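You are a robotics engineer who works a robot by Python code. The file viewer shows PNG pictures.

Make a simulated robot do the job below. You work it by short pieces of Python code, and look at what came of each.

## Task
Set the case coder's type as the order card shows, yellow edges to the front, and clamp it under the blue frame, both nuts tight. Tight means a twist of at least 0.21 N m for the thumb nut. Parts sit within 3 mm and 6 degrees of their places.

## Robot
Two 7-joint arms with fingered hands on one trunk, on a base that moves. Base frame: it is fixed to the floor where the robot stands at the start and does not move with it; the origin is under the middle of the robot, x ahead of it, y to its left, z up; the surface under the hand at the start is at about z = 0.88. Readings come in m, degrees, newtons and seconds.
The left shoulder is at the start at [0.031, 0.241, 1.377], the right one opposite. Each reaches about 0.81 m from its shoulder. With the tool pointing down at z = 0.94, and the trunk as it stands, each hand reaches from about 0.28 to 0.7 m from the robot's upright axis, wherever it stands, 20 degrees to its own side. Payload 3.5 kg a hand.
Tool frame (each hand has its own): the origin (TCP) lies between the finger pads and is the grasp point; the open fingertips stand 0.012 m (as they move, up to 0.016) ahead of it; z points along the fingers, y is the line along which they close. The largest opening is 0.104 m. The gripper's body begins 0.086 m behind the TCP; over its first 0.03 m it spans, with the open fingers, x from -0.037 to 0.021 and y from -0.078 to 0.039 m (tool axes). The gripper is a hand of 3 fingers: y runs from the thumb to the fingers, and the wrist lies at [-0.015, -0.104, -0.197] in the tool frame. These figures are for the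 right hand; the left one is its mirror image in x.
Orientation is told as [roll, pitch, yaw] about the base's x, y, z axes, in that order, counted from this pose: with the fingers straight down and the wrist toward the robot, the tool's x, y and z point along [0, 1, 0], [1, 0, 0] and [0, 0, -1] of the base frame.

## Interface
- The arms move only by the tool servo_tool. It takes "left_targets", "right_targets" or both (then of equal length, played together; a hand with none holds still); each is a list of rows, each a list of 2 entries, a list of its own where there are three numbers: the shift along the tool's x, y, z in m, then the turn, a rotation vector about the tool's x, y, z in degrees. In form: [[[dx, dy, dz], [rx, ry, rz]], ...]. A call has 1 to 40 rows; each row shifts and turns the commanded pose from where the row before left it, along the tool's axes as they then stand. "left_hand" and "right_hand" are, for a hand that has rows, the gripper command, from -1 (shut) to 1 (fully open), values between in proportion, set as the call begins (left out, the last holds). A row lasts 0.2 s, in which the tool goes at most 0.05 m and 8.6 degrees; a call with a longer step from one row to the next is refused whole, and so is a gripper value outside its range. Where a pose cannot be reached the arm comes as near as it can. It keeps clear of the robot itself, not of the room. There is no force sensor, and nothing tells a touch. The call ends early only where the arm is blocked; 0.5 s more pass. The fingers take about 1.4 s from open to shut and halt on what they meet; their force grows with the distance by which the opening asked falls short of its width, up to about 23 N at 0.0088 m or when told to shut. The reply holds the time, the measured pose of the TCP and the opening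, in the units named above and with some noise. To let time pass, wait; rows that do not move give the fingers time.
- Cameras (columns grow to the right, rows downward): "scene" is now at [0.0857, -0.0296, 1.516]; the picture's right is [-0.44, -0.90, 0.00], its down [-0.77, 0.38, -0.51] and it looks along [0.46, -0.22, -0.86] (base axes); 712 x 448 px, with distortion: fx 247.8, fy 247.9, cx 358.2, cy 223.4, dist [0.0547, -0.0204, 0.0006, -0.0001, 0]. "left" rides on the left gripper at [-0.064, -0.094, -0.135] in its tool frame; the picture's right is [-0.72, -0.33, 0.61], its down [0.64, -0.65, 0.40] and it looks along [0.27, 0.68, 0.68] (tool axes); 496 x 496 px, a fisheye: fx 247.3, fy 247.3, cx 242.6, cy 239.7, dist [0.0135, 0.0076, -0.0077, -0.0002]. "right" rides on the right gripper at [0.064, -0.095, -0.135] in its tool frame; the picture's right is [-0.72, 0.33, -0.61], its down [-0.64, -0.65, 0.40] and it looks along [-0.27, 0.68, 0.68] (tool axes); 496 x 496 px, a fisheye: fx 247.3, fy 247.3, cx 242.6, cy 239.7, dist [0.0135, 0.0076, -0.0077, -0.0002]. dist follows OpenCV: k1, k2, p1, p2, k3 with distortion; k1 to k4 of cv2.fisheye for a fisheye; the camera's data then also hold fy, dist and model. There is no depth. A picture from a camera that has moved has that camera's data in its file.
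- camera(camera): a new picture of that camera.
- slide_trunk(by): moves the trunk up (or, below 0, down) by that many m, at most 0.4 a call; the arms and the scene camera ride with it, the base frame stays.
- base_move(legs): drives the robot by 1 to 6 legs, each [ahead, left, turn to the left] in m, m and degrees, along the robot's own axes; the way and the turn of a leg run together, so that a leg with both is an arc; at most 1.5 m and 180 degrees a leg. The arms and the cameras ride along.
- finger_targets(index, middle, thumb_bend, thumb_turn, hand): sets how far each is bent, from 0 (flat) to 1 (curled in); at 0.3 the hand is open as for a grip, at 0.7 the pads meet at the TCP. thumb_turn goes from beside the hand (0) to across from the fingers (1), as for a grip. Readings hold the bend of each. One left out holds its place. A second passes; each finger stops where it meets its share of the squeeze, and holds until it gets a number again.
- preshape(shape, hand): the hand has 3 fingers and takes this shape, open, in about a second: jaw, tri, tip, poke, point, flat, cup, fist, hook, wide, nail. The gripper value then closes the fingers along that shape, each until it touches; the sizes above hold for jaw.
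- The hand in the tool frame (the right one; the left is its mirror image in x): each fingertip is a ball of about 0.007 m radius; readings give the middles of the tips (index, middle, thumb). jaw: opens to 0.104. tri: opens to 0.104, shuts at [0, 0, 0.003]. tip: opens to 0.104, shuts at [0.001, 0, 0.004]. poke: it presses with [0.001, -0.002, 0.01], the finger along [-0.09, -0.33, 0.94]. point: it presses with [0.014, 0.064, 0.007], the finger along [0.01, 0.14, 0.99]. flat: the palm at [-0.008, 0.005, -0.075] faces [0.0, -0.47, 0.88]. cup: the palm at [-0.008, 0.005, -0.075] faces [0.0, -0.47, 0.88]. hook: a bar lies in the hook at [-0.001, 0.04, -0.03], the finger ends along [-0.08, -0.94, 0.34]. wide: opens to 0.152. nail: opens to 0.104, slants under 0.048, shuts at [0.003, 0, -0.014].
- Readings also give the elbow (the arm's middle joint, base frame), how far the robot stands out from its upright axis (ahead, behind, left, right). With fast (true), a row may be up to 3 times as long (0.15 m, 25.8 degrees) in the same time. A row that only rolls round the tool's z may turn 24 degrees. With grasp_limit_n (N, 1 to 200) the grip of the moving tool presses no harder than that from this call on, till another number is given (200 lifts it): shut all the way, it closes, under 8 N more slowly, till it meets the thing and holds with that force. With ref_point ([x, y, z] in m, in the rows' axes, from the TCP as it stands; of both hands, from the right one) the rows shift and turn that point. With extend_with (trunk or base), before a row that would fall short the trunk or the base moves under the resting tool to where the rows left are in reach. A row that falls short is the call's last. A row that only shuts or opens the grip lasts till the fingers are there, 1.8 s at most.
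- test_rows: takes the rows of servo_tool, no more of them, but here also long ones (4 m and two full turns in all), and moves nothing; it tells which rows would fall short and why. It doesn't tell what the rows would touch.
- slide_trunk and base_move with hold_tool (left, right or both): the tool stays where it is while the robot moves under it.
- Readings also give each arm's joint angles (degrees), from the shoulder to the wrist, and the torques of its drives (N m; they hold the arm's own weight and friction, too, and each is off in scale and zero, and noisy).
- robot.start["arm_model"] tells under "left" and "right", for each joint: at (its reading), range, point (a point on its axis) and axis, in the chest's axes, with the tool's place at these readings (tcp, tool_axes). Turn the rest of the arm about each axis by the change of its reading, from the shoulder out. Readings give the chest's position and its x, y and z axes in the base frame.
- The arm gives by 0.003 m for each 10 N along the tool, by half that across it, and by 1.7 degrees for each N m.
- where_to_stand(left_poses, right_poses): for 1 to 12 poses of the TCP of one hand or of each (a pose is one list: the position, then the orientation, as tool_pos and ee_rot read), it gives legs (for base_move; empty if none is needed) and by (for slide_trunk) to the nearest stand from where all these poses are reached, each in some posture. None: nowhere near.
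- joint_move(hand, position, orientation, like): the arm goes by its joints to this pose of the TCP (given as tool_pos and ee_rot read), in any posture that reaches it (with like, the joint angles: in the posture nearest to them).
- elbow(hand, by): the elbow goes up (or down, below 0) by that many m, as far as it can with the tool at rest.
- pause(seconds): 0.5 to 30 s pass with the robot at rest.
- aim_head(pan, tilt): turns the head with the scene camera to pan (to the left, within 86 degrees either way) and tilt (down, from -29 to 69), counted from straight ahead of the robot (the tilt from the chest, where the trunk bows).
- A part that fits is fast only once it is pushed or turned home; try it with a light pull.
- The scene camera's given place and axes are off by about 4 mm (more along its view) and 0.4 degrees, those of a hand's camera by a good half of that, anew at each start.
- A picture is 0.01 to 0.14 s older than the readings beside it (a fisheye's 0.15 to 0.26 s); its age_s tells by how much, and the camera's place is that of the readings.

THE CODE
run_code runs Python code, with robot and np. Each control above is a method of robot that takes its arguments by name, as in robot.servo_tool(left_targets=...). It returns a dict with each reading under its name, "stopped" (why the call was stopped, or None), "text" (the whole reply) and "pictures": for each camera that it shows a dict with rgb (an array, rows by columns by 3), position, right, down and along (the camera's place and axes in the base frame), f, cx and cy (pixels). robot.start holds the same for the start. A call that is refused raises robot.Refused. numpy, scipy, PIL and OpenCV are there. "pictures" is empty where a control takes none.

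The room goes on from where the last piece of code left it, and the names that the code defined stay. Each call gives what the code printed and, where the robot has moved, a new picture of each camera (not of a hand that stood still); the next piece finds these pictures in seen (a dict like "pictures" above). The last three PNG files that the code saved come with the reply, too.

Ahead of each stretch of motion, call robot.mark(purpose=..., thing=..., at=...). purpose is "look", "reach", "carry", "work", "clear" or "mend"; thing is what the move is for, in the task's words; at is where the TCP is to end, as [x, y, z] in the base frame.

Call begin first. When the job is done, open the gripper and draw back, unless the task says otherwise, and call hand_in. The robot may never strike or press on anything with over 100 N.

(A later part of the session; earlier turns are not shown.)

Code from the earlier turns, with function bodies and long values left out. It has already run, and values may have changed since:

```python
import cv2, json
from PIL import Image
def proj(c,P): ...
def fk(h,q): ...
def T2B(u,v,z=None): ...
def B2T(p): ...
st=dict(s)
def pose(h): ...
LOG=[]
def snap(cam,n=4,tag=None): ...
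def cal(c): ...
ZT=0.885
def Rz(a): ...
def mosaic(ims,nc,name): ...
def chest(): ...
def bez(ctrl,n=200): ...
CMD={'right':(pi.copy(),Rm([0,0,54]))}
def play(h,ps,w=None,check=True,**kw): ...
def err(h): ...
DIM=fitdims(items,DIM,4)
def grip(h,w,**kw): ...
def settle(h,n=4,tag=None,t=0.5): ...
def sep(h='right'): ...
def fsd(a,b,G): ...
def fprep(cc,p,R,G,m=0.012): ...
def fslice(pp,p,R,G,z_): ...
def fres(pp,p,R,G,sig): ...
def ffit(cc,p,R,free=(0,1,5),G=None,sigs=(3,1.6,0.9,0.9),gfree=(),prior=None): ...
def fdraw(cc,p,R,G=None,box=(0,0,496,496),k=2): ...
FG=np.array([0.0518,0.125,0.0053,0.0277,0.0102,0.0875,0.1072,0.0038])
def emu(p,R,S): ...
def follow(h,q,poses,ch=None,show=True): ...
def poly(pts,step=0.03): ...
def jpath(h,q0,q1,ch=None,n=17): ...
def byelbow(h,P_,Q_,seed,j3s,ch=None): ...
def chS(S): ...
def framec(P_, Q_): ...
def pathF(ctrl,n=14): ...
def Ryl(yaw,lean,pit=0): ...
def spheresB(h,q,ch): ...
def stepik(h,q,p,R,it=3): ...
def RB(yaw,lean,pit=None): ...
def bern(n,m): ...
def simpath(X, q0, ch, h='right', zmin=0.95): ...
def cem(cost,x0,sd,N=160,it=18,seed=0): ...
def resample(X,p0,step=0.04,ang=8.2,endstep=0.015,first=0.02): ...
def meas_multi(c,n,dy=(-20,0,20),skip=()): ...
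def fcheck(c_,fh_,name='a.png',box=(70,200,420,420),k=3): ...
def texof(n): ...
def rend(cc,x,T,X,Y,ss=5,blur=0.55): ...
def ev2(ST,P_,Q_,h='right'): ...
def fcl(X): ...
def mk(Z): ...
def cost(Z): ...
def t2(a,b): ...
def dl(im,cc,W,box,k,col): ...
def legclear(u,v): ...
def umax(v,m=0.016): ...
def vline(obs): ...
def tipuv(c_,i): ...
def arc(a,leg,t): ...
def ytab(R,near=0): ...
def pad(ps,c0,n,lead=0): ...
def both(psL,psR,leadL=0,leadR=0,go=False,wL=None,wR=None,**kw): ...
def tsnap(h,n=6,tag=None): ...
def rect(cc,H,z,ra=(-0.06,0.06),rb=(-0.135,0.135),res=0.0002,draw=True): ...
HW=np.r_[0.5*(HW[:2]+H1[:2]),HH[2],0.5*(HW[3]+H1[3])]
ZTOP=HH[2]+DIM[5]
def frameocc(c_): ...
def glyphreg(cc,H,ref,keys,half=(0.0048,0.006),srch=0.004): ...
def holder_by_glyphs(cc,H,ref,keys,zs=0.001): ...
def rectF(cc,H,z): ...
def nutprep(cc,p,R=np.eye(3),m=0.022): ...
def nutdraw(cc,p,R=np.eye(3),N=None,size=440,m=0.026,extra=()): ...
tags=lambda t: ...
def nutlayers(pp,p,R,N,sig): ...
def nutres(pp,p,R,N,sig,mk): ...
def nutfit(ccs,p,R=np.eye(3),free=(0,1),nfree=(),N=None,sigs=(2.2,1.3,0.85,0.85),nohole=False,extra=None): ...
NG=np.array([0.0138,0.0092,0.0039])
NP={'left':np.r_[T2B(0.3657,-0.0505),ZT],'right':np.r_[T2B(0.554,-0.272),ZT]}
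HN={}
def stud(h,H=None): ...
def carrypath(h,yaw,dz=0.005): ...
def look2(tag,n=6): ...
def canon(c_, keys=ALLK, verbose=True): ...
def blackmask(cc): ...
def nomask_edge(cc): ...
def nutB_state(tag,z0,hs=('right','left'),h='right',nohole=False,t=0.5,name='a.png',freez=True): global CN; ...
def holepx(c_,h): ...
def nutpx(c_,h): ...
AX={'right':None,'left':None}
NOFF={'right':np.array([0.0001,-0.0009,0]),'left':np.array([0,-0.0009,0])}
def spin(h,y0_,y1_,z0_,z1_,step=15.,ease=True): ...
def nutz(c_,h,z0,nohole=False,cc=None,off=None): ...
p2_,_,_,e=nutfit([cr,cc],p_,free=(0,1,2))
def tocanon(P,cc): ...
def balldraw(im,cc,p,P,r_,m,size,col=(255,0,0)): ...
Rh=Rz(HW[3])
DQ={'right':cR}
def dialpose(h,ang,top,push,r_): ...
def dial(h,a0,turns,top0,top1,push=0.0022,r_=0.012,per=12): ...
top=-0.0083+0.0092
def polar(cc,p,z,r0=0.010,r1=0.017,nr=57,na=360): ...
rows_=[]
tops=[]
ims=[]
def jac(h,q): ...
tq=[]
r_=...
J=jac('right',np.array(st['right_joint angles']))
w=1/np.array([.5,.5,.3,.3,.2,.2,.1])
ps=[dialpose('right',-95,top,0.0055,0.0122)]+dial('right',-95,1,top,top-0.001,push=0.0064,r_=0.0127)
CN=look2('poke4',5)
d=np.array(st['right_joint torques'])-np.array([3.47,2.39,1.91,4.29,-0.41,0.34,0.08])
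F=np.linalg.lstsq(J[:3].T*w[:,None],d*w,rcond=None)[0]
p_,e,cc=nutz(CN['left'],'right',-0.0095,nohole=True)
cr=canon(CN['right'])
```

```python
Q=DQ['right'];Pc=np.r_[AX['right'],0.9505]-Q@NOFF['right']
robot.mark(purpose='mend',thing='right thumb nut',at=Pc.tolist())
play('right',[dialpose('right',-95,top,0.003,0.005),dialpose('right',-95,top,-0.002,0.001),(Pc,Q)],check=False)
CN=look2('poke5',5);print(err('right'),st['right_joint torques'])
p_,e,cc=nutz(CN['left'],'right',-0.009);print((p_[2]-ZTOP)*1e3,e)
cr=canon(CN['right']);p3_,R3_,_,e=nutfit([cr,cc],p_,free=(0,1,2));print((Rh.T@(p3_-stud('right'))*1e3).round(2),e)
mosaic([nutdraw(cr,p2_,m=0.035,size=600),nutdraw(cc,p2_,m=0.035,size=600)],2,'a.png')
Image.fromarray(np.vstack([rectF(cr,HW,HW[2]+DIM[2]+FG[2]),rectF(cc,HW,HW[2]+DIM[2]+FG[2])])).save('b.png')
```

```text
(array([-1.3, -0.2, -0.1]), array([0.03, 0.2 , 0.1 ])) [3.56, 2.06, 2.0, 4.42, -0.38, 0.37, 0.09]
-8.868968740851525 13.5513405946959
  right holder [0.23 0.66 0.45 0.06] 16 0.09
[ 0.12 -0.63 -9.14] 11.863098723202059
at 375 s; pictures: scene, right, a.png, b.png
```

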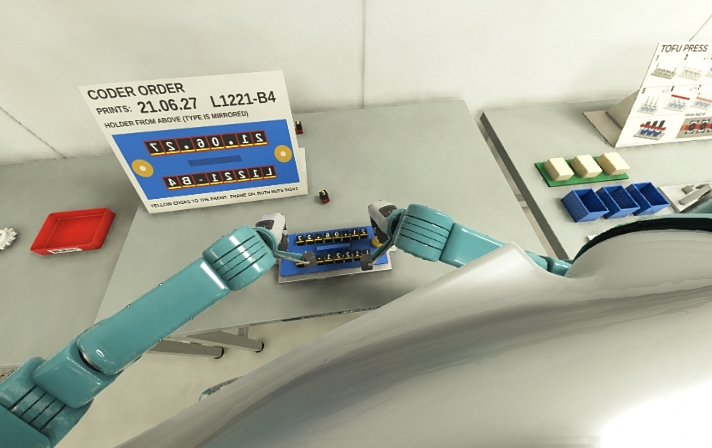

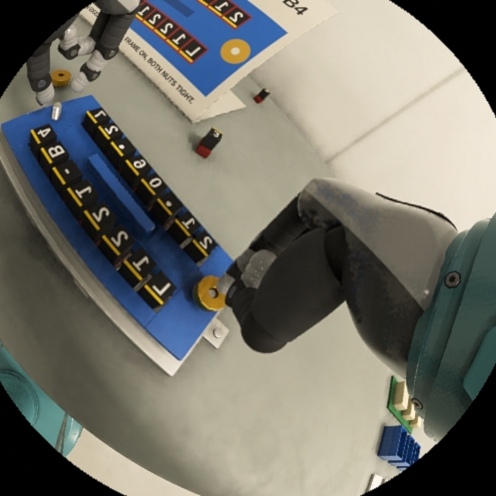

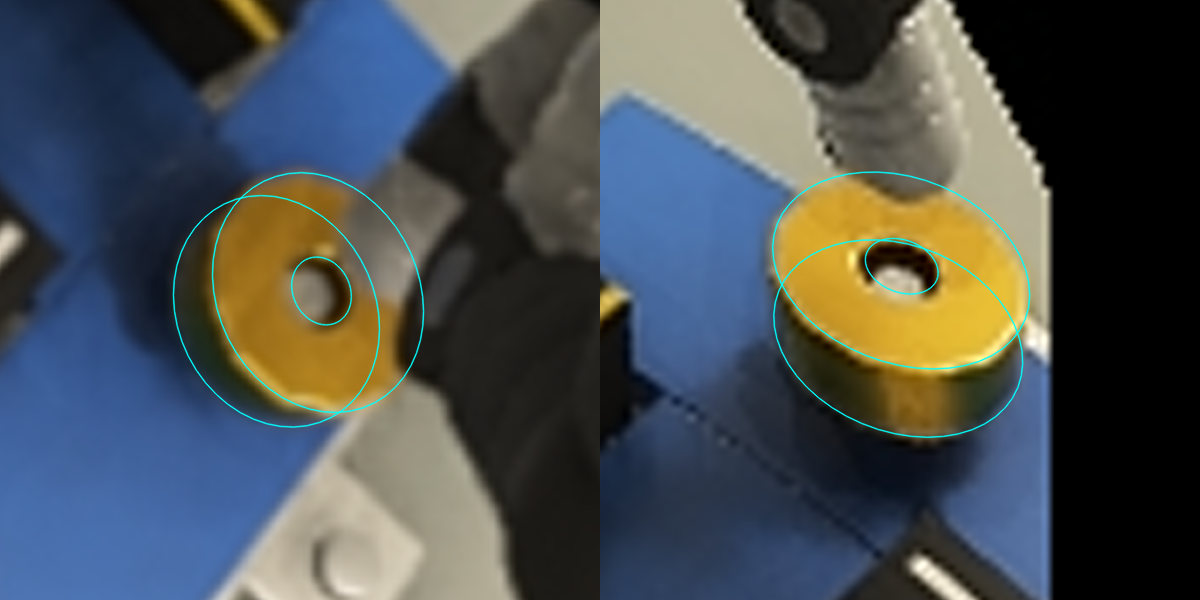

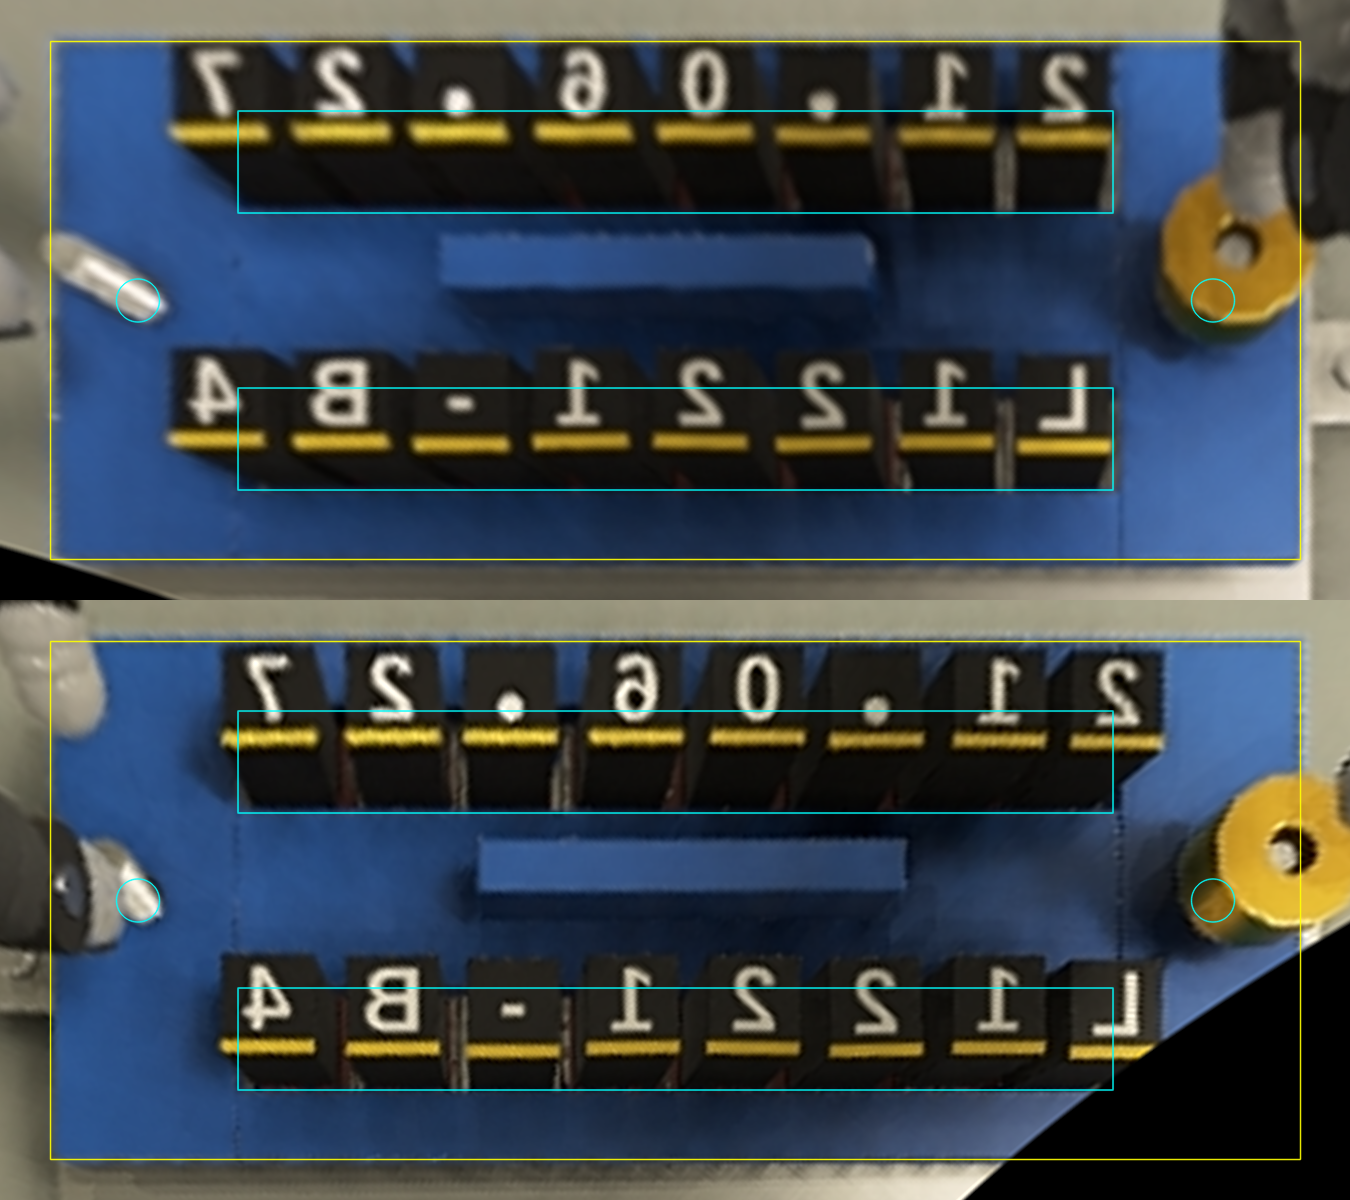

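```python
def sideview(cobs,chand,hh,name_k=9):
    cc=nomask_edge(canon(cobs,verbose=False));ch_=canon(chand,verbose=False);tp=tocanon(chand['tp'],ch_);tR=Rz(HW[3]-ch_['H'][3])@chand['tR'];tips=chand['tips']
    ce=tp+tR@[0,0,-0.008];d=ce-cc['position'];D_=np.linalg.norm(d);d/=D_;ex=tR[:,1]-d*(tR[:,1]@d);ex/=np.linalg.norm(ex);ey=np.cross(d,ex);ey*=-np.sign(ey[2]);a=np.linspace(-0.055,0.055,880);b=np.linspace(-0.04,0.03,560);A,B=np.meshgrid(a,b)
    uv=proj(cc,ce+A[...,None]*ex+B[...,None]*ey).astype(np.float32);im=np.clip(cv2.remap(cc['rgb'],uv[...,0],uv[...,1],cv2.INTER_CUBIC).astype(float)**0.8*3.2,0,255).astype(np.uint8)
    for S in fmodel(tips):
        W=tp+tR@S[:3]-cc['position'];k=D_/(W@d);x,y=W@ex*k,W@ey*k;cv2.circle(im,(int((x+0.055)/0.11*879*8),int((y+0.04)/0.07*559*8)),int(S[3]*k/0.11*879*8),(0,255,0),1,cv2.LINE_AA,3)
    return im
def fmodel(tips,n=3):
    S=[]
    for t,sg,ch_,base in((tips[0],1,[(0.0012,-0.0012,0.0060),(0.0105,-0.013,0.0072),(0.016,-0.037,0.008)],(0.0175,0.080)),(tips[2],-1,[(0.001,-0.001,0.0065),(0.009,-0.019,0.008),(0.013,-0.048,0.01)],(0.0195,0.085))):
        rot=(sg*t[1]-base[0])/base[1];c_,s_=np.cos(rot),np.sin(rot);C=np.array([[t[0],t[1]+sg*(o*c_+z_*s_),t[2]+(z_*c_-o*s_),r_] for o,z_,r_ in ch_])
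        for a,b in zip(C[:-1],C[1:]): S+=[a+(b-a)*f_ for f_ in np.linspace(0,1,n)]
    return np.array(S)
Image.fromarray(np.vstack([sideview(tags('turn1L'),tags('turn1R'),'right'),sideview(tags('poke5R'),tags('poke5L'),'left')])).save('a.png')
```

```text
at 375 s; pictures: a.png
```

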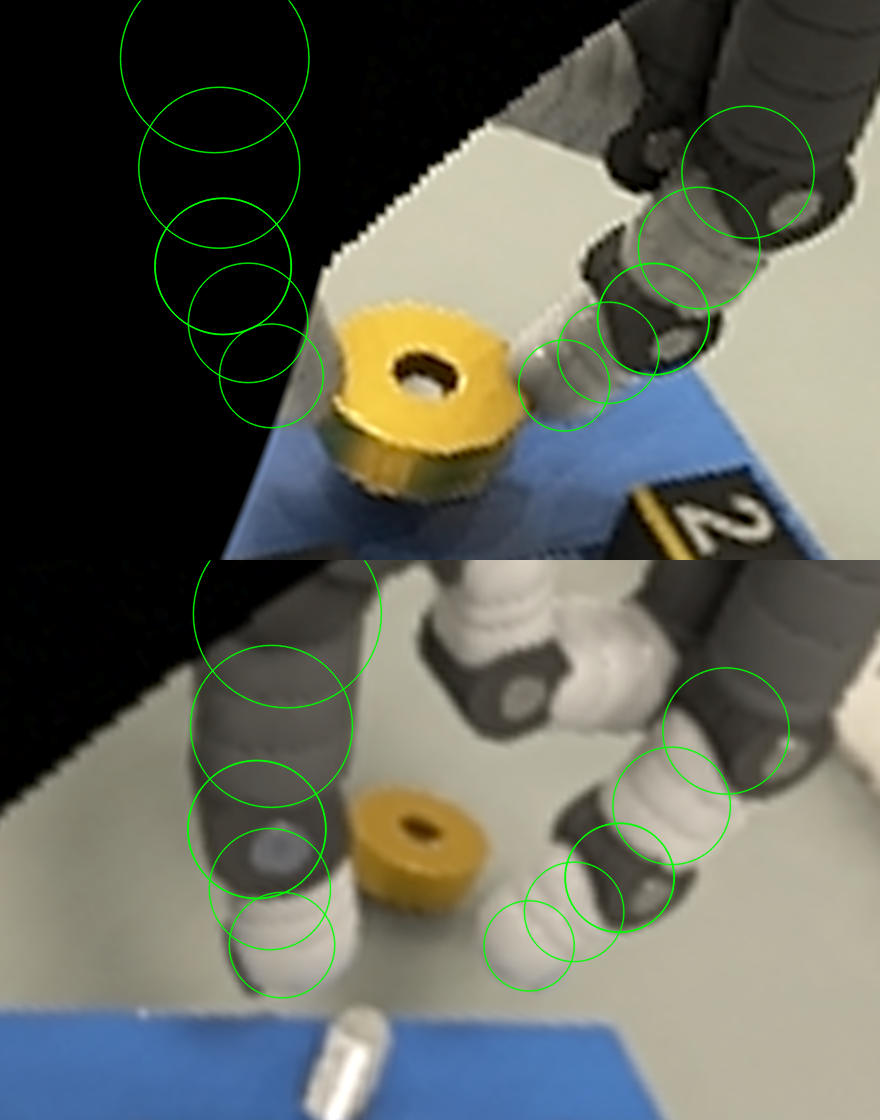

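```python
import inspect
ims=[]
for k in('scene','left','right'):
    c_=snap(k,3);ims.append(c_['rgb'])
from PIL import Image
Image.fromarray(cv2.resize(ims[0].astype(np.uint8),None,fx=2,fy=2,interpolation=cv2.INTER_CUBIC)).save('a.png')
Image.fromarray(cv2.resize(np.hstack(ims[1:]).astype(np.uint8),None,fx=1.6,fy=1.6,interpolation=cv2.INTER_CUBIC)).save('b.png')
print({k:v for k,v in st.items() if k not in('pictures','text')})
```

```text
{'stopped': None, 'clock': 374.6, 'left_tool_pos': [0.2463, -0.2443, 0.948], 'left_ee_rot': [-0.1, 0.0, -15.0], 'left_width': 0.0186, 'left_shape': 'tip', 'left_bend': [0.62, 0.93, 0.63, 1.0], 'left_fingertips': [[-0.0001, 0.0163, 0.0044], [0.0084, -0.0037, -0.0471], [-0.0004, -0.0179, 0.003]], 'left_joint angles': [41.1, 22.3, -74.9, 115.1, 9.8, -85.8, 65.4], 'left_joint torques': [8.6, -2.33, 4.28, 4.18, -0.54, 0.18, 0.07], 'left_elbow': [0.0932, 0.0712, 1.114], 'right_tool_pos': [0.1743, -0.4455, 0.9504], 'right_ee_rot': [0.0, 0.2, -9.7], 'right_width': 0.0, 'right_shape': 'poke', 'right_bend': [0.71, 0.93, 1.0, 1.0], 'right_fingertips': [[0.0027, -0.001, 0.0033], [-0.0082, -0.0042, -0.0464], [0.0058, -0.003, -0.0408]], 'right_joint angles': [-3.0, 32.8, -36.4, 139.0, -7.9, -91.3, 54.3], 'right_joint torques': [3.56, 2.06, 2.0, 4.42, -0.38, 0.37, 0.09], 'right_elbow': [-0.1072, -0.6461, 1.07], 'trunk travel left (down, up)': [-0.429, 0.325], 'robot x, y, heading': [-0.1339, -0.2549, -1.2], 'stands out': [0.428, 0.24, 0.391, 0.463], 'chest position': [-0.1179, -0.255, 1.3353], 'chest axes': [[0.9987, -0.0185, -0.0476], [0.0185, 0.9998, 0.0], [0.0476, -0.0009, 0.9989]], 'head pan, tilt': [-25.9, 59.4], 'arm_model': {'left': {'at': [44.81, -11.45, -38.77, 100.9, -5.5, -112.74, 37.78], 'range': [[-66.0, 170.0], [-23.0, 147.0], [-147.0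, 147.0], [2.0, 144.0], [-164.0, 164.0], [-115.0, 115.0], [-172.0, 172.0]], 'point': [[0.02, 0.1735, 0.0], [0.02, 0.2405, 0.0], [0.0825, 0.2226, -0.0629], [0.2417, 0.163, -0.1914], [0.2928, 0.1037, -0.14], [0.3546, -0.0032, 0.0034], [0.3891, -0.0032, -0.0395]], 'axis': [[0.0, -1.0, 0.0], [0.7094, 0.0, 0.7048], [-0.6908, 0.1985, 0.6953], [-0.5533, -0.7641, -0.3316], [-0.3265, 0.5652, -0.7576], [-0.4773, -0.7904, -0.3839], [-0.6262, -0.0005, 0.7797]], 'slides': [False, False, False, False, False, False, False], 'tcp': [0.4651, -0.0182, -0.1905], 'tool_axes': [[-0.0004, 1.0, 0.0004], [0.9995, 0.0004, 0.0309], [0.0309, 0.0004, -0.9995]]}, 'right': {'at': [-4.19, 142.02, -29.07, 126.6, 69.88, -3.81, 63.82], 'range': [[-66.0, 170.0], [-23.0, 147.0], [-147.0, 147.0], [2.0, 144.0], [-164.0, 164.0], [-115.0, 115.0], [-172.0, 172.0]], 'point': [[0.02, -0.1735, 0.0], [0.02, -0.2405, 0.0], [0.0252, -0.2962, 0.0711], [0.0618, -0.4371, 0.2267], [0.1354, -0.4526, 0.171], [0.258, -0.4413, 0.0272], [0.2925, -0.4413, -0.0157]], 'axis': [[0.0, -1.0, 0.0], [-0.9973, 0.0, 0.073], [0.0576, -0.6154, 0.7861], [0.5239, 0.6889, 0.5009], [0.6479, 0.0595, -0.7594], [0.6995, -0.4412, 0.5622], [0.6264, -0.0001, -0.7795]], 'slides': [False, False, False, False, False, False, False], 'tcp': [0.3686, -0.4262, -0.1667], 'tool_axes': [[0.0001, 1.0, -0.0001], [0.9995, -0.0001, 0.0312], [0.0312, -0.0001, -0.9995]]}}, 'taken': '', "right joints allow a turn about the tool's z of": [50.0, -300.0], "left joints allow a turn about the tool's z of": [230.0, -50.0], 'cut short': 'leg 1'}
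at 375 s; pictures: a.png, b.png
```

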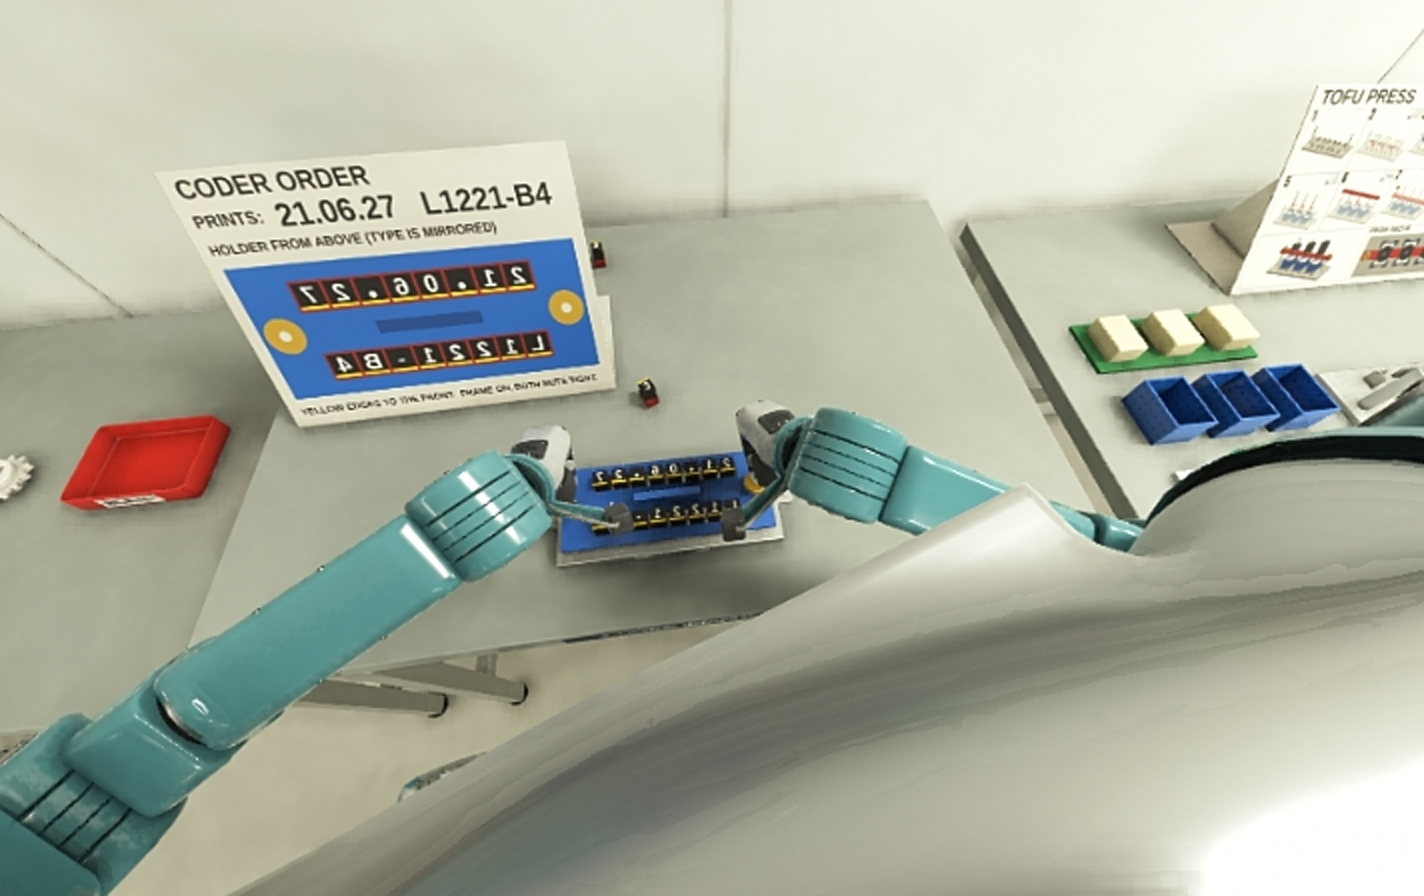

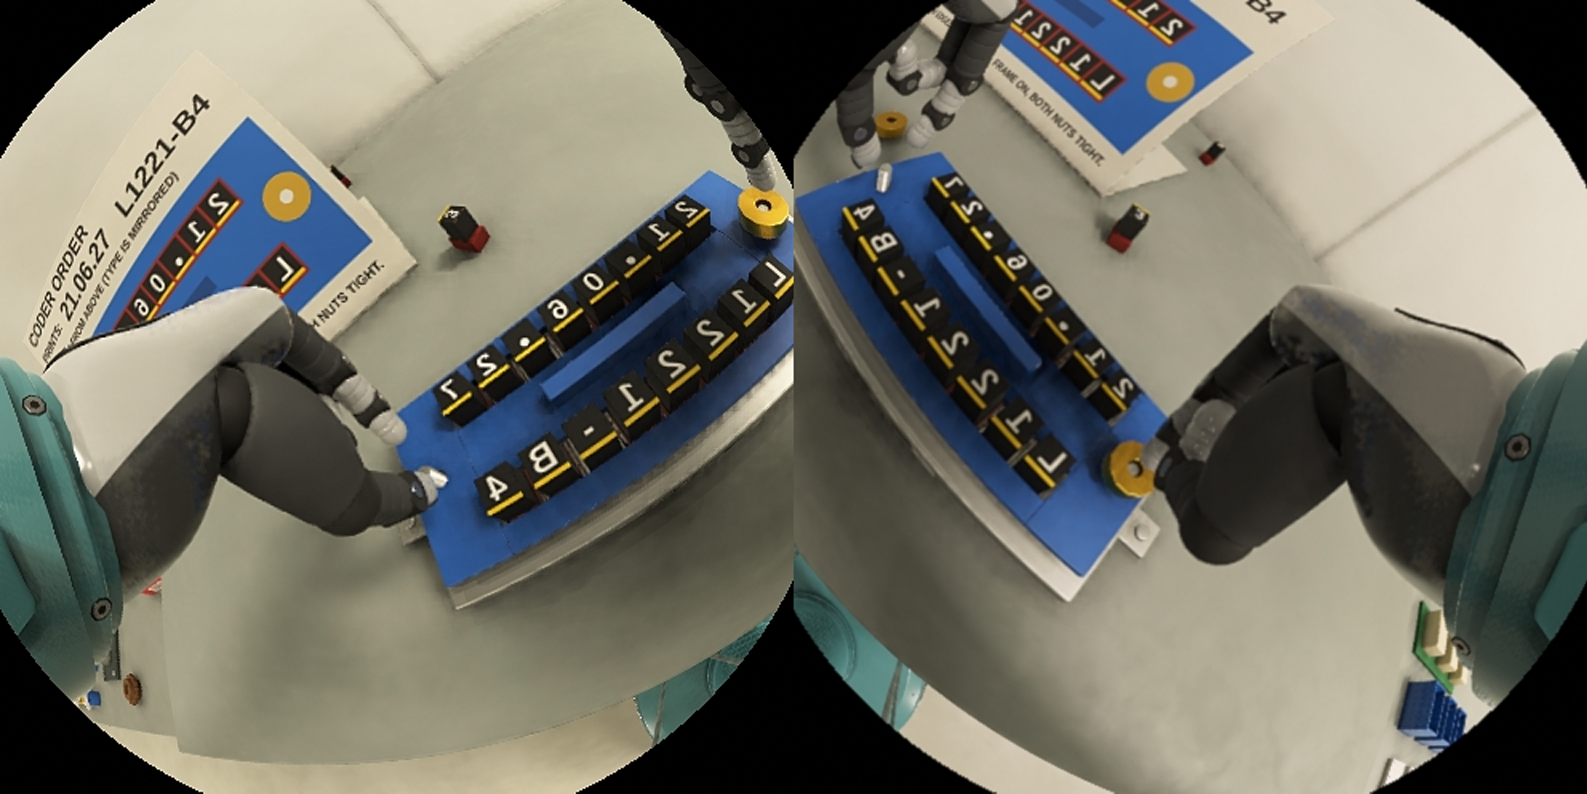

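```python
for c_ in LOG[-75:]:
    if 'tp' in c_: print(c_['tag'],c_['cam'],np.round(B2T(c_['tp'][:2]),4),round(c_['tp'][2]-ZT,4),round(ytab(c_['tR']),1),np.round(c_['tips'][[0,2]]*1e3,1).tolist())
```

```text
at2a right [ 0.4407 -0.0962] 0.0273 117.6 [[0.4, 23.7, 4.4], [-0.9, -24.8, 3.6]]
low2a right [ 0.3403 -0.1999] 0.0525 179.4 [[0.5, 12.3, 4.0], [-0.3, -15.7, 3.5]]
in2a right [ 0.3443 -0.198 ] 0.0399 179.8 [[0.5, 12.3, 4.0], [-0.3, -15.7, 3.5]]
hover0 right [0.3044 0.1785] 0.0634 165.6 [[-0.9, 23.8, 3.7], [-0.4, -25.0, 3.0]]
at0 right [0.3015 0.1773] 0.0279 163.6 [[-0.9, 23.8, 3.7], [-0.4, -25.0, 3.0]]
low0 right [ 0.3422 -0.2669] 0.0539 179.6 [[1.7, 14.9, 3.7], [1.4, -13.7, 2.0]]
in0 right [ 0.3446 -0.2635] 0.0386 -179.2 [[0.6, 14.1, 2.4], [-0.1, -14.0, 3.3]]
hoverdot right [0.3896 0.2267] 0.064 6.0 [[0.0, 23.7, 4.0], [0.1, -25.5, 3.1]]
atdot right [0.3893 0.2292] 0.0265 6.0 [[0.0, 23.7, 4.0], [0.1, -25.5, 3.1]]
lowdot right [ 0.343  -0.2839] 0.0528 179.3 [[0.1, 13.7, 3.9], [-0.3, -14.7, 3.8]]
indot right [ 0.343  -0.2844] 0.039 179.8 [[0.1, 13.7, 3.9], [-0.3, -14.7, 3.8]]
hover7 right [0.4376 0.088 ] 0.0637 1.4 [[0.1, 23.7, 3.6], [-0.6, -25.4, 2.9]]
at7 right [0.4381 0.0896] 0.0269 1.0 [[0.1, 23.7, 3.6], [-0.6, -25.4, 2.9]]
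low7 right [ 0.3447 -0.1746] 0.0525 -0.7 [[-0.9, 13.2, 4.2], [0.3, -14.7, 2.9]]
in7 right [ 0.3427 -0.174 ] 0.0386 0.3 [[-0.9, 13.2, 4.2], [0.3, -14.7, 2.9]]
Lhigh left [0.8009 0.303 ] 0.314 -37.1 [[-0.5, 24.0, 3.7], [0.4, -25.5, 2.5]]
Lstage left [0.8011 0.3027] 0.0904 -37.1 [[-0.5, 24.0, 3.7], [0.4, -25.5, 2.5]]
hoverf2 left [0.8257 0.1992] 0.0614 -38.9 [[-0.5, 24.0, 3.7], [0.4, -25.5, 2.5]]
atf2 left [0.8235 0.1998] 0.0266 -38.4 [[-0.5, 24.0, 3.7], [0.4, -25.5, 2.5]]
Lgrip left [0.8235 0.1998] 0.0266 -38.4 [[-1.1, 13.2, 4.4], [-0.1, -15.2, 2.5]]
lowf2 left [ 0.3422 -0.3286] 0.0544 -88.9 [[-1.1, 11.2, 2.8], [-0.4, -15.0, 3.0]]
inf2 left [ 0.3418 -0.3289] 0.0371 -89.3 [[-1.1, 11.2, 2.8], [-0.4, -15.0, 3.0]]
rel8 left [ 0.3401 -0.3284] 0.0372 -89.3 [[0.0, 17.3, 3.8], [0.1, -19.2, 2.9]]
hover1r right [ 0.6447 -0.2423] 0.0637 23.9 [[-0.1, 24.5, 3.7], [0.6, -25.0, 3.3]]
at1r right [ 0.6463 -0.2426] 0.0263 23.3 [[-0.1, 24.5, 3.7], [0.6, -25.0, 3.3]]
high1r right [ 0.3443 -0.3067] 0.0772 0.5 [[1.1, 12.1, 5.0], [-0.1, -17.1, 3.1]]
low1r right [ 0.3449 -0.3061] 0.0519 -0.4 [[1.1, 12.1, 5.0], [0.5, -16.2, 3.0]]
in1r right [ 0.344 -0.306] 0.0381 0.5 [[1.1, 12.1, 5.0], [0.5, -16.2, 3.0]]
frameG right [ 0.6273 -0.4269] 0.0449 53.6 [[0.3, 55.9, 3.2], [-0.4, -56.8, 1.9]]
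frameG2 right [ 0.6303 -0.4253] 0.0151 53.6 [[0.3, 55.9, 3.2], [-0.4, -56.8, 1.9]]
frameG3 right [ 0.6316 -0.4243] 0.0162 53.4 [[0.1, 42.5, 4.6], [0.2, -46.2, 3.7]]
frameG4 right [ 0.6303 -0.4247] 0.0306 53.5 [[0.1, 42.5, 4.6], [1.3, -46.0, 3.7]]
Lref left [ 0.3679 -0.0361] 0.0905 -10.2 [[-0.9, 18.8, 4.2], [0.1, -19.2, 2.9]]
frameH right [ 0.3129 -0.2505] 0.0709 90.1 [[0.1, 42.5, 4.6], [-0.1, -46.3, 4.3]]
frameHL left [ 0.3678 -0.0361] 0.0905 -10.2 [[-0.9, 18.8, 4.2], [0.1, -19.2, 2.9]]
frameH2 right [ 0.3138 -0.2502] 0.0595 90.1 [[0.1, 42.5, 4.6], [-0.1, -46.3, 4.3]]
frameHL2 left [ 0.3678 -0.0361] 0.0905 -10.2 [[-0.9, 18.8, 4.2], [0.1, -19.2, 2.9]]
frameH3 right [ 0.3132 -0.2511] 0.043 90.1 [[0.1, 42.5, 4.6], [-0.1, -46.3, 4.3]]
frameHL3 left [ 0.3678 -0.0361] 0.0905 -10.2 [[-0.9, 18.8, 4.2], [0.1, -19.2, 2.9]]
nutB1 right [ 0.5518 -0.2718] 0.0396 90.1 [[0.0, 29.0, 3.3], [0.6, -29.3, 2.9]]
nutA1 left [ 0.3657 -0.0514] 0.0401 -10.2 [[0.0, 28.5, 3.8], [0.0, -29.2, 2.4]]
nutB2 right [ 0.5547 -0.2724] 0.0109 90.2 [[0.0, 29.0, 3.3], [0.6, -29.3, 2.9]]
nutA2 left [ 0.3644 -0.0506] 0.0108 -10.2 [[0.0, 28.5, 3.8], [0.0, -29.2, 2.4]]
nutB3 right [ 0.5544 -0.2723] 0.0106 90.2 [[0.2, 18.1, 3.5], [0.1, -20.5, 3.2]]
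nutA3 left [ 0.3643 -0.0489] 0.0122 -10.2 [[-0.2, 18.1, 3.7], [0.3, -20.6, 3.2]]
overstudR right [ 0.3128 -0.3582] 0.0597 -175.0 [[0.7, 16.7, 4.5], [-0.2, -19.6, 3.0]]
overstudL left [ 0.315  -0.1458] 0.0622 4.8 [[-0.1, 16.3, 4.4], [-0.4, -17.9, 3.0]]
onstudR right [ 0.313  -0.3591] 0.0513 -175.0 [[0.7, 16.7, 4.5], [-0.2, -19.6, 3.0]]
onstudL left [ 0.315  -0.1458] 0.0622 4.8 [[-0.1, 16.3, 4.4], [-0.4, -17.9, 3.0]]
onstud2R right [ 0.3128 -0.3589] 0.0485 -175.0 [[0.1, 18.2, 4.1], [-0.2, -19.6, 3.0]]
onstud2L left [ 0.3151 -0.1457] 0.0622 4.8 [[-0.1, 16.3, 4.4], [-0.4, -17.9, 3.0]]
onstud3R right [ 0.3138 -0.3591] 0.0449 -174.9 [[-0.2, 17.0, 4.4], [-0.1, -20.5, 2.7]]
onstud3L left [ 0.3148 -0.1458] 0.0622 4.8 [[-0.1, 16.3, 4.4], [-0.4, -17.9, 3.0]]
regripB right [ 0.3135 -0.3591] 0.0486 -175.0 [[1.0, 17.8, 4.0], [0.4, -20.6, 2.2]]
turn1R right [ 0.3142 -0.3595] 0.048 10.0 [[1.0, 17.8, 4.0], [0.2, -19.2, 2.3]]
turn1L left [ 0.3151 -0.146 ] 0.0622 4.8 [[-0.1, 16.3, 4.4], [-0.4, -17.9, 3.0]]
poke0R right [ 0.3147 -0.3581] 0.0638 9.9 [[2.1, 0.6, 3.0], [5.8, -3.0, -40.8]]
poke0L left [ 0.315  -0.1457] 0.0622 4.8 [[-0.1, 16.3, 4.4], [-0.4, -17.9, 3.0]]
poke1R right [ 0.3127 -0.3737] 0.0557 9.9 [[2.3, -0.3, 2.7], [5.8, -3.0, -40.8]]
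poke1L left [ 0.315  -0.1457] 0.0622 4.8 [[-0.1, 16.3, 4.4], [-0.4, -17.9, 3.0]]
poke2R right [ 0.3144 -0.3744] 0.0551 9.9 [[1.9, -0.4, 2.9], [5.8, -3.0, -40.8]]
poke2L left [ 0.315  -0.1457] 0.0622 4.8 [[-0.1, 16.3, 4.4], [-0.4, -17.9, 3.0]]
poke3R right [ 0.3147 -0.3722] 0.054 10.2 [[2.0, 2.0, 3.3], [5.8, -3.0, -40.8]]
poke3L left [ 0.315  -0.1456] 0.0621 4.8 [[-0.1, 16.3, 4.4], [-0.4, -17.9, 3.0]]
poke4R right [ 0.3097 -0.3632] 0.0525 10.9 [[1.8, 2.0, 3.6], [5.8, -3.0, -40.8]]
poke4L left [ 0.3149 -0.1449] 0.0633 4.8 [[-0.1, 16.3, 4.4], [-0.4, -17.9, 3.0]]
poke5R right [ 0.3149 -0.3601] 0.065 10.1 [[2.7, -1.0, 3.3], [5.8, -3.0, -40.8]]
poke5L left [ 0.3145 -0.1464] 0.0626 4.8 [[-0.1, 16.3, 4.4], [-0.4, -17.9, 3.0]]
at 375 s; pictures: none, as the robot has not moved
```

```python
cR=tsnap('right',8,'preA');ccR=nomask_edge(canon(cR))
p_,R_,N_,e=nutfit([ccR],NP['left'],free=(0,1),sigs=(2.2,1.3,0.85))
print(B2T(p_[:2]),B2T(NP['left'][:2]),e)
cA2=[c for c in LOG if c['tag']=='nutA2'][-1];cA1=[c for c in LOG if c['tag']=='nutA1'][-1]
cL=tsnap('left',8,'preAL');ccL=nomask_edge(canon(cL))
print(proj(ccL,p_))
mosaic([nutdraw(ccR,p_,m=0.05,size=600),nutdraw(ccL,p_,m=0.05,size=600)],2,'a.png')
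```

```text
right holder [0.23 0.66 0.45 0.06] 16 0.09
[ 0.36506612 -0.05308471] [ 0.3642 -0.0495] 8.618207575284847
  left holder [-1.66  0.86  0.85  0.05] 16 0.15
[209.3243339  307.12862334]
at 375 s; pictures: a.png
```

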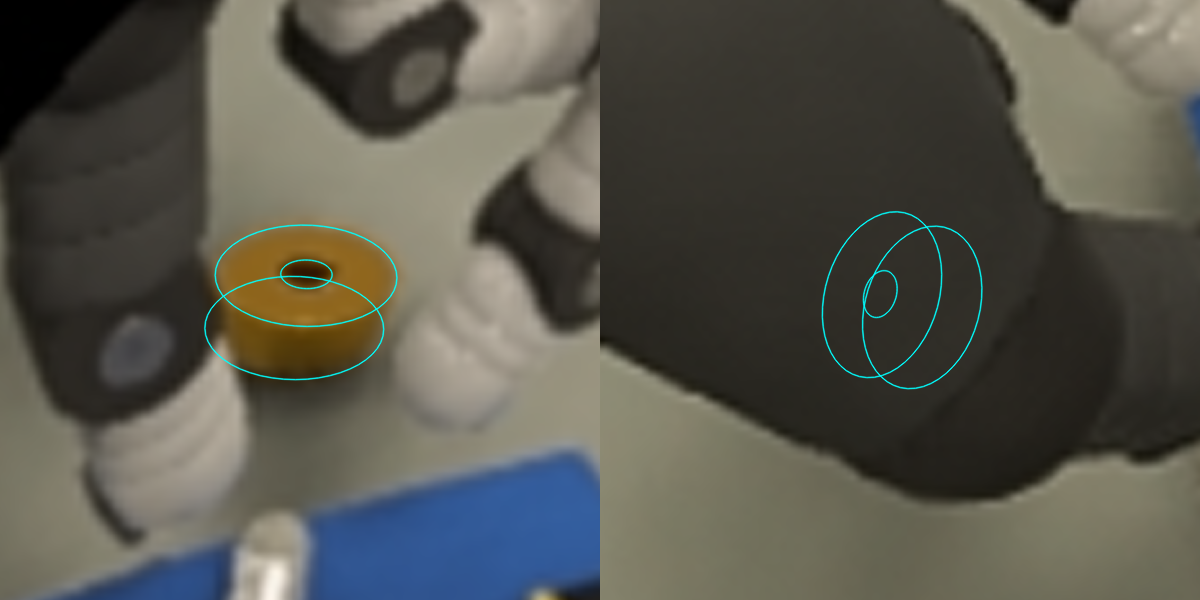

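```python
PA=np.r_[T2B(0.365,-0.0505),ZT]
Q=Ryl(5,0)
cp,cRr=CMD['left'];u_,v_=B2T(cp[:2])
X=bez([[u_,v_,cp[2],5,0,0],[u_+0.02,v_+0.045,cp[2]+0.008,5,0,0],[0.365,-0.0505,cp[2]+0.004,5,0,0],[0.365,-0.0505,ZT+0.024,5,0,0]],200)
ps=resample(X,cp,first=0.015,endstep=0.010,step=0.035)
print(len(ps),[np.r_[B2T(p[:2]),p[2]-ZT].round(3).tolist() for p,_ in ps])
robot.mark(purpose='reach',thing='left thumb nut',at=(PA+[0,0,0.0095]).tolist())
play('left',ps,w=0.040)
cA=settle('left',6,'nutA4');cc=nomask_edge(cal(cA))
p_,R_,N_,e=nutfit([cc],PA,free=(0,1));print(B2T(p_[:2]),e,'in tool',(cA['tR'].T@(p_-cA['tp'])*1e3).round(1),err('left'),cA['tips'])
p2_,R_,N_,e=nutfit([cc],p_,free=(0,1,2),sigs=(1.3,0.85,0.85));print(B2T(p2_[:2]),p2_[2]-ZT,e)
mosaic([nutdraw(cc,p_,m=0.04,size=600),nutdraw(cc,p2_,m=0.04,size=600)],2,'a.png')
```

```text
6 [[0.322, -0.128, 0.064], [0.336, -0.102, 0.065], [0.35, -0.075, 0.06], [0.361, -0.057, 0.046], [0.365, -0.051, 0.033], [0.365, -0.05, 0.024]]
[ 0.36495427 -0.05178492] 7.509331345149892 in tool [ 0.1 -1.6 24.9] (array([ 1.1, -1.6,  0.9]), array([-0.1 ,  0.03, -0.2 ])) [[ 0.0002  0.0268  0.0041]
 [ 0.0084 -0.0037 -0.0471]
 [-0.0009 -0.0278  0.0027]]
[ 0.36476553 -0.05191011] 0.0003004772996819671 7.5023791340520924
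at 377 s; pictures: scene, left, a.png
```

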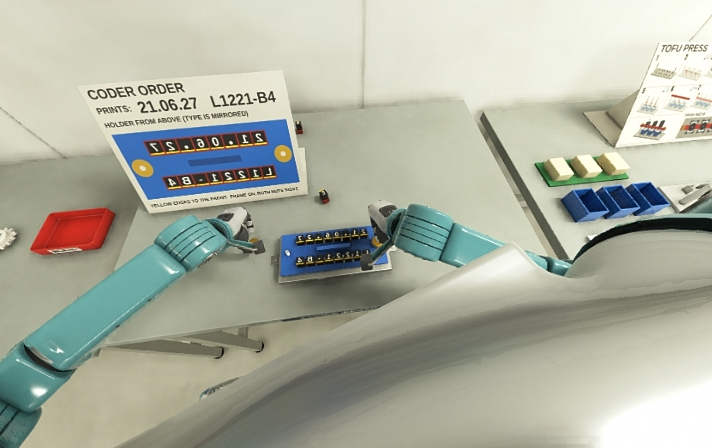

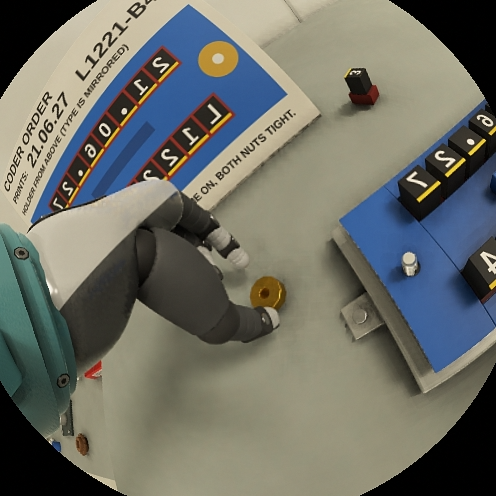

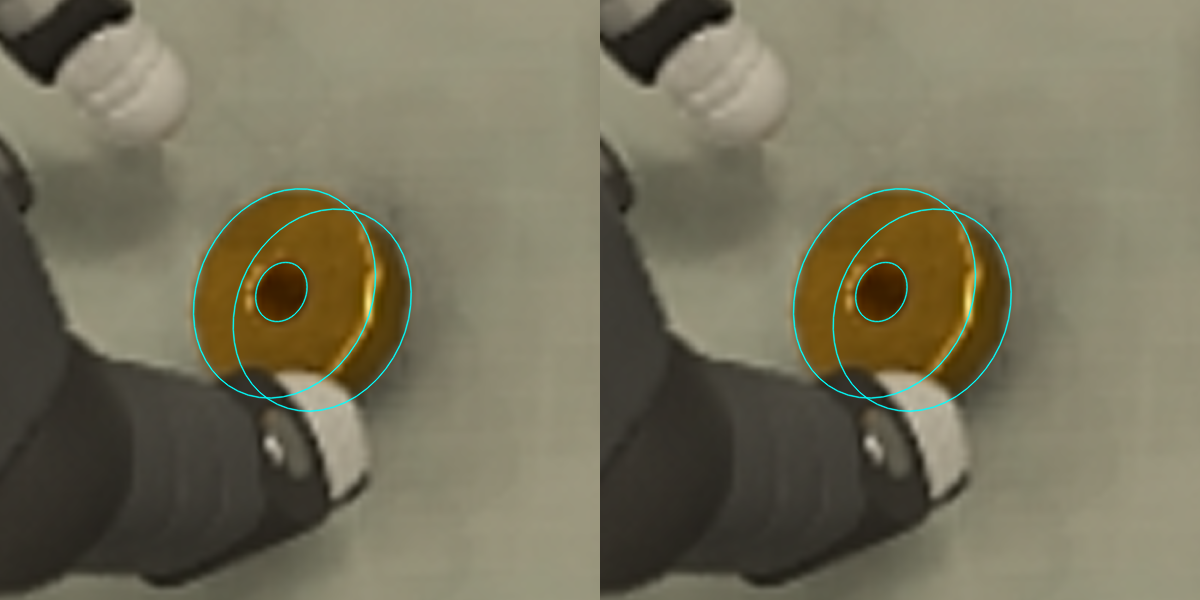

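```python
cp,Q=CMD['left'];d=Q@np.array([0.0002,-0.0009,0.0160])
play('left',[(cp+d*a,Q) for a in(0.55,0.88,1.0)])
print(err('left'),pose('left')[0][2]-ZT)
grip('left',0.014,grasp_limit_n=6)
cA=settle('left',6,'nutA5');cc=nomask_edge(cal(cA))
p_,R_,N_,e=nutfit([cc],p_,free=(0,1));print(B2T(p_[:2]),e,'in tool',(cA['tR'].T@(p_-cA['tp'])*1e3).round(1),err('left'),cA['tips'],sep('left'),st['left_joint torques'])
mosaic([nutdraw(cc,p_,m=0.04,size=600)],1,'a.png')
```

```text
(array([ 0. , -1.4,  1.5]), array([-0.1 ,  0.03, -0.2 ])) 0.00954916158776431
[ 0.36529778 -0.05236823] 8.109145785348952 in tool [-0.8  0.7  9.5] (array([ 0. , -1.3,  1.4]), array([-0.1 ,  0.03, -0.2 ])) [[-0.0001  0.0179  0.0041]
 [ 0.0078 -0.0042 -0.0555]
 [-0.0004 -0.0191  0.0033]] 0.03700986355014025 [9.75, -0.46, 4.95, 4.03, -0.44, 0.3, 0.09]
at 379 s; pictures: scene, left, a.png
```

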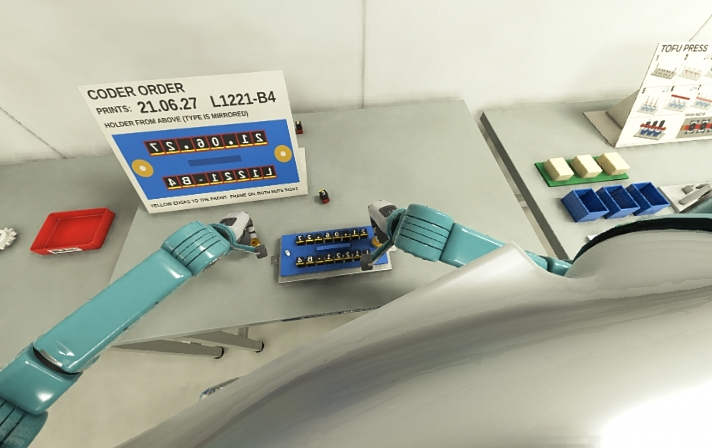

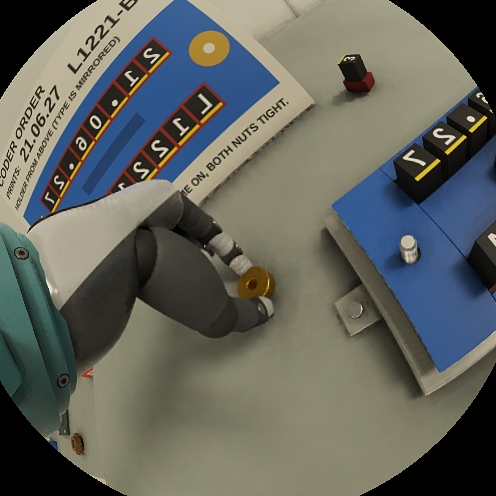

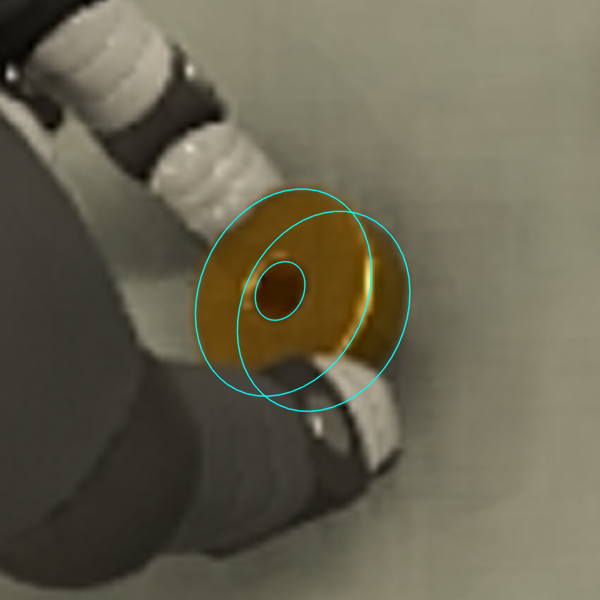

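```python
HN['left']['t']=np.array([-0.0005,0.0002,0.0097])
Pst=stud('left')+[0,0,0.005]-Q@HN['left']['t']
robot.mark(purpose='carry',thing='left thumb nut',at=Pst.tolist())
cp,Q=CMD['left'];play('left',[(cp+[0,0,z],Q) for z in(0.004,0.011,0.019)])
cA=tsnap('left',6,'nutA6');cA=tsnap('left',6,'nutA6');cc=nomask_edge(cal(cA))
p_,R_,N_,e=nutfit([cc],cA['tp']+cA['tR']@HN['left']['t'],free=(0,1));t_=cA['tR'].T@(p_-cA['tp']);print(e,'in tool',(t_*1e3).round(1),err('left'),cA['tips'],sep('left'))
held=sep('left')>0.0355 and np.linalg.norm(t_[:2])<0.003 and e<11
print(held)
if held:
    ps=carrypath('left',5,0.005);print(len(ps),[np.r_[B2T(p[:2]),p[2]-ZT].round(3).tolist() for p,_ in ps])
    play('left',ps)
    pA=nutB_state('overA',0.005,h='left')
else: mosaic([nutdraw(cc,p_,m=0.04,size=600)],1,'a.png')
```

```text
8.141550488984285 in tool [-0.6  1.1  9.7] (array([0. , 0.1, 0.1]), array([-0.1 ,  0.03, -0.2 ])) [[-0.0001  0.0179  0.0041]
 [ 0.0079 -0.0036 -0.0596]
 [-0.0004 -0.0191  0.0033]] 0.03700986355014025
True
8 [[0.364, -0.05, 0.037], [0.362, -0.053, 0.055], [0.352, -0.071, 0.076], [0.336, -0.099, 0.083], [0.323, -0.124, 0.08], [0.317, -0.138, 0.073], [0.315, -0.143, 0.066], [0.314, -0.144, 0.06]]
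left nut bottom rel. stud top [ 1.55 -2.11  6.06] 10.2 | tilt [5.19 5.1 ] 10.1 | in tool [-1.5  0.1  7.9] sep 0.037 err (array([ 0.9, -0.9,  0.1]), array([-0.1 ,  0.03, -0.2 ])) tq [-0.59, 0.19, 0.07]
at 383 s; pictures: scene, left, a.png
```

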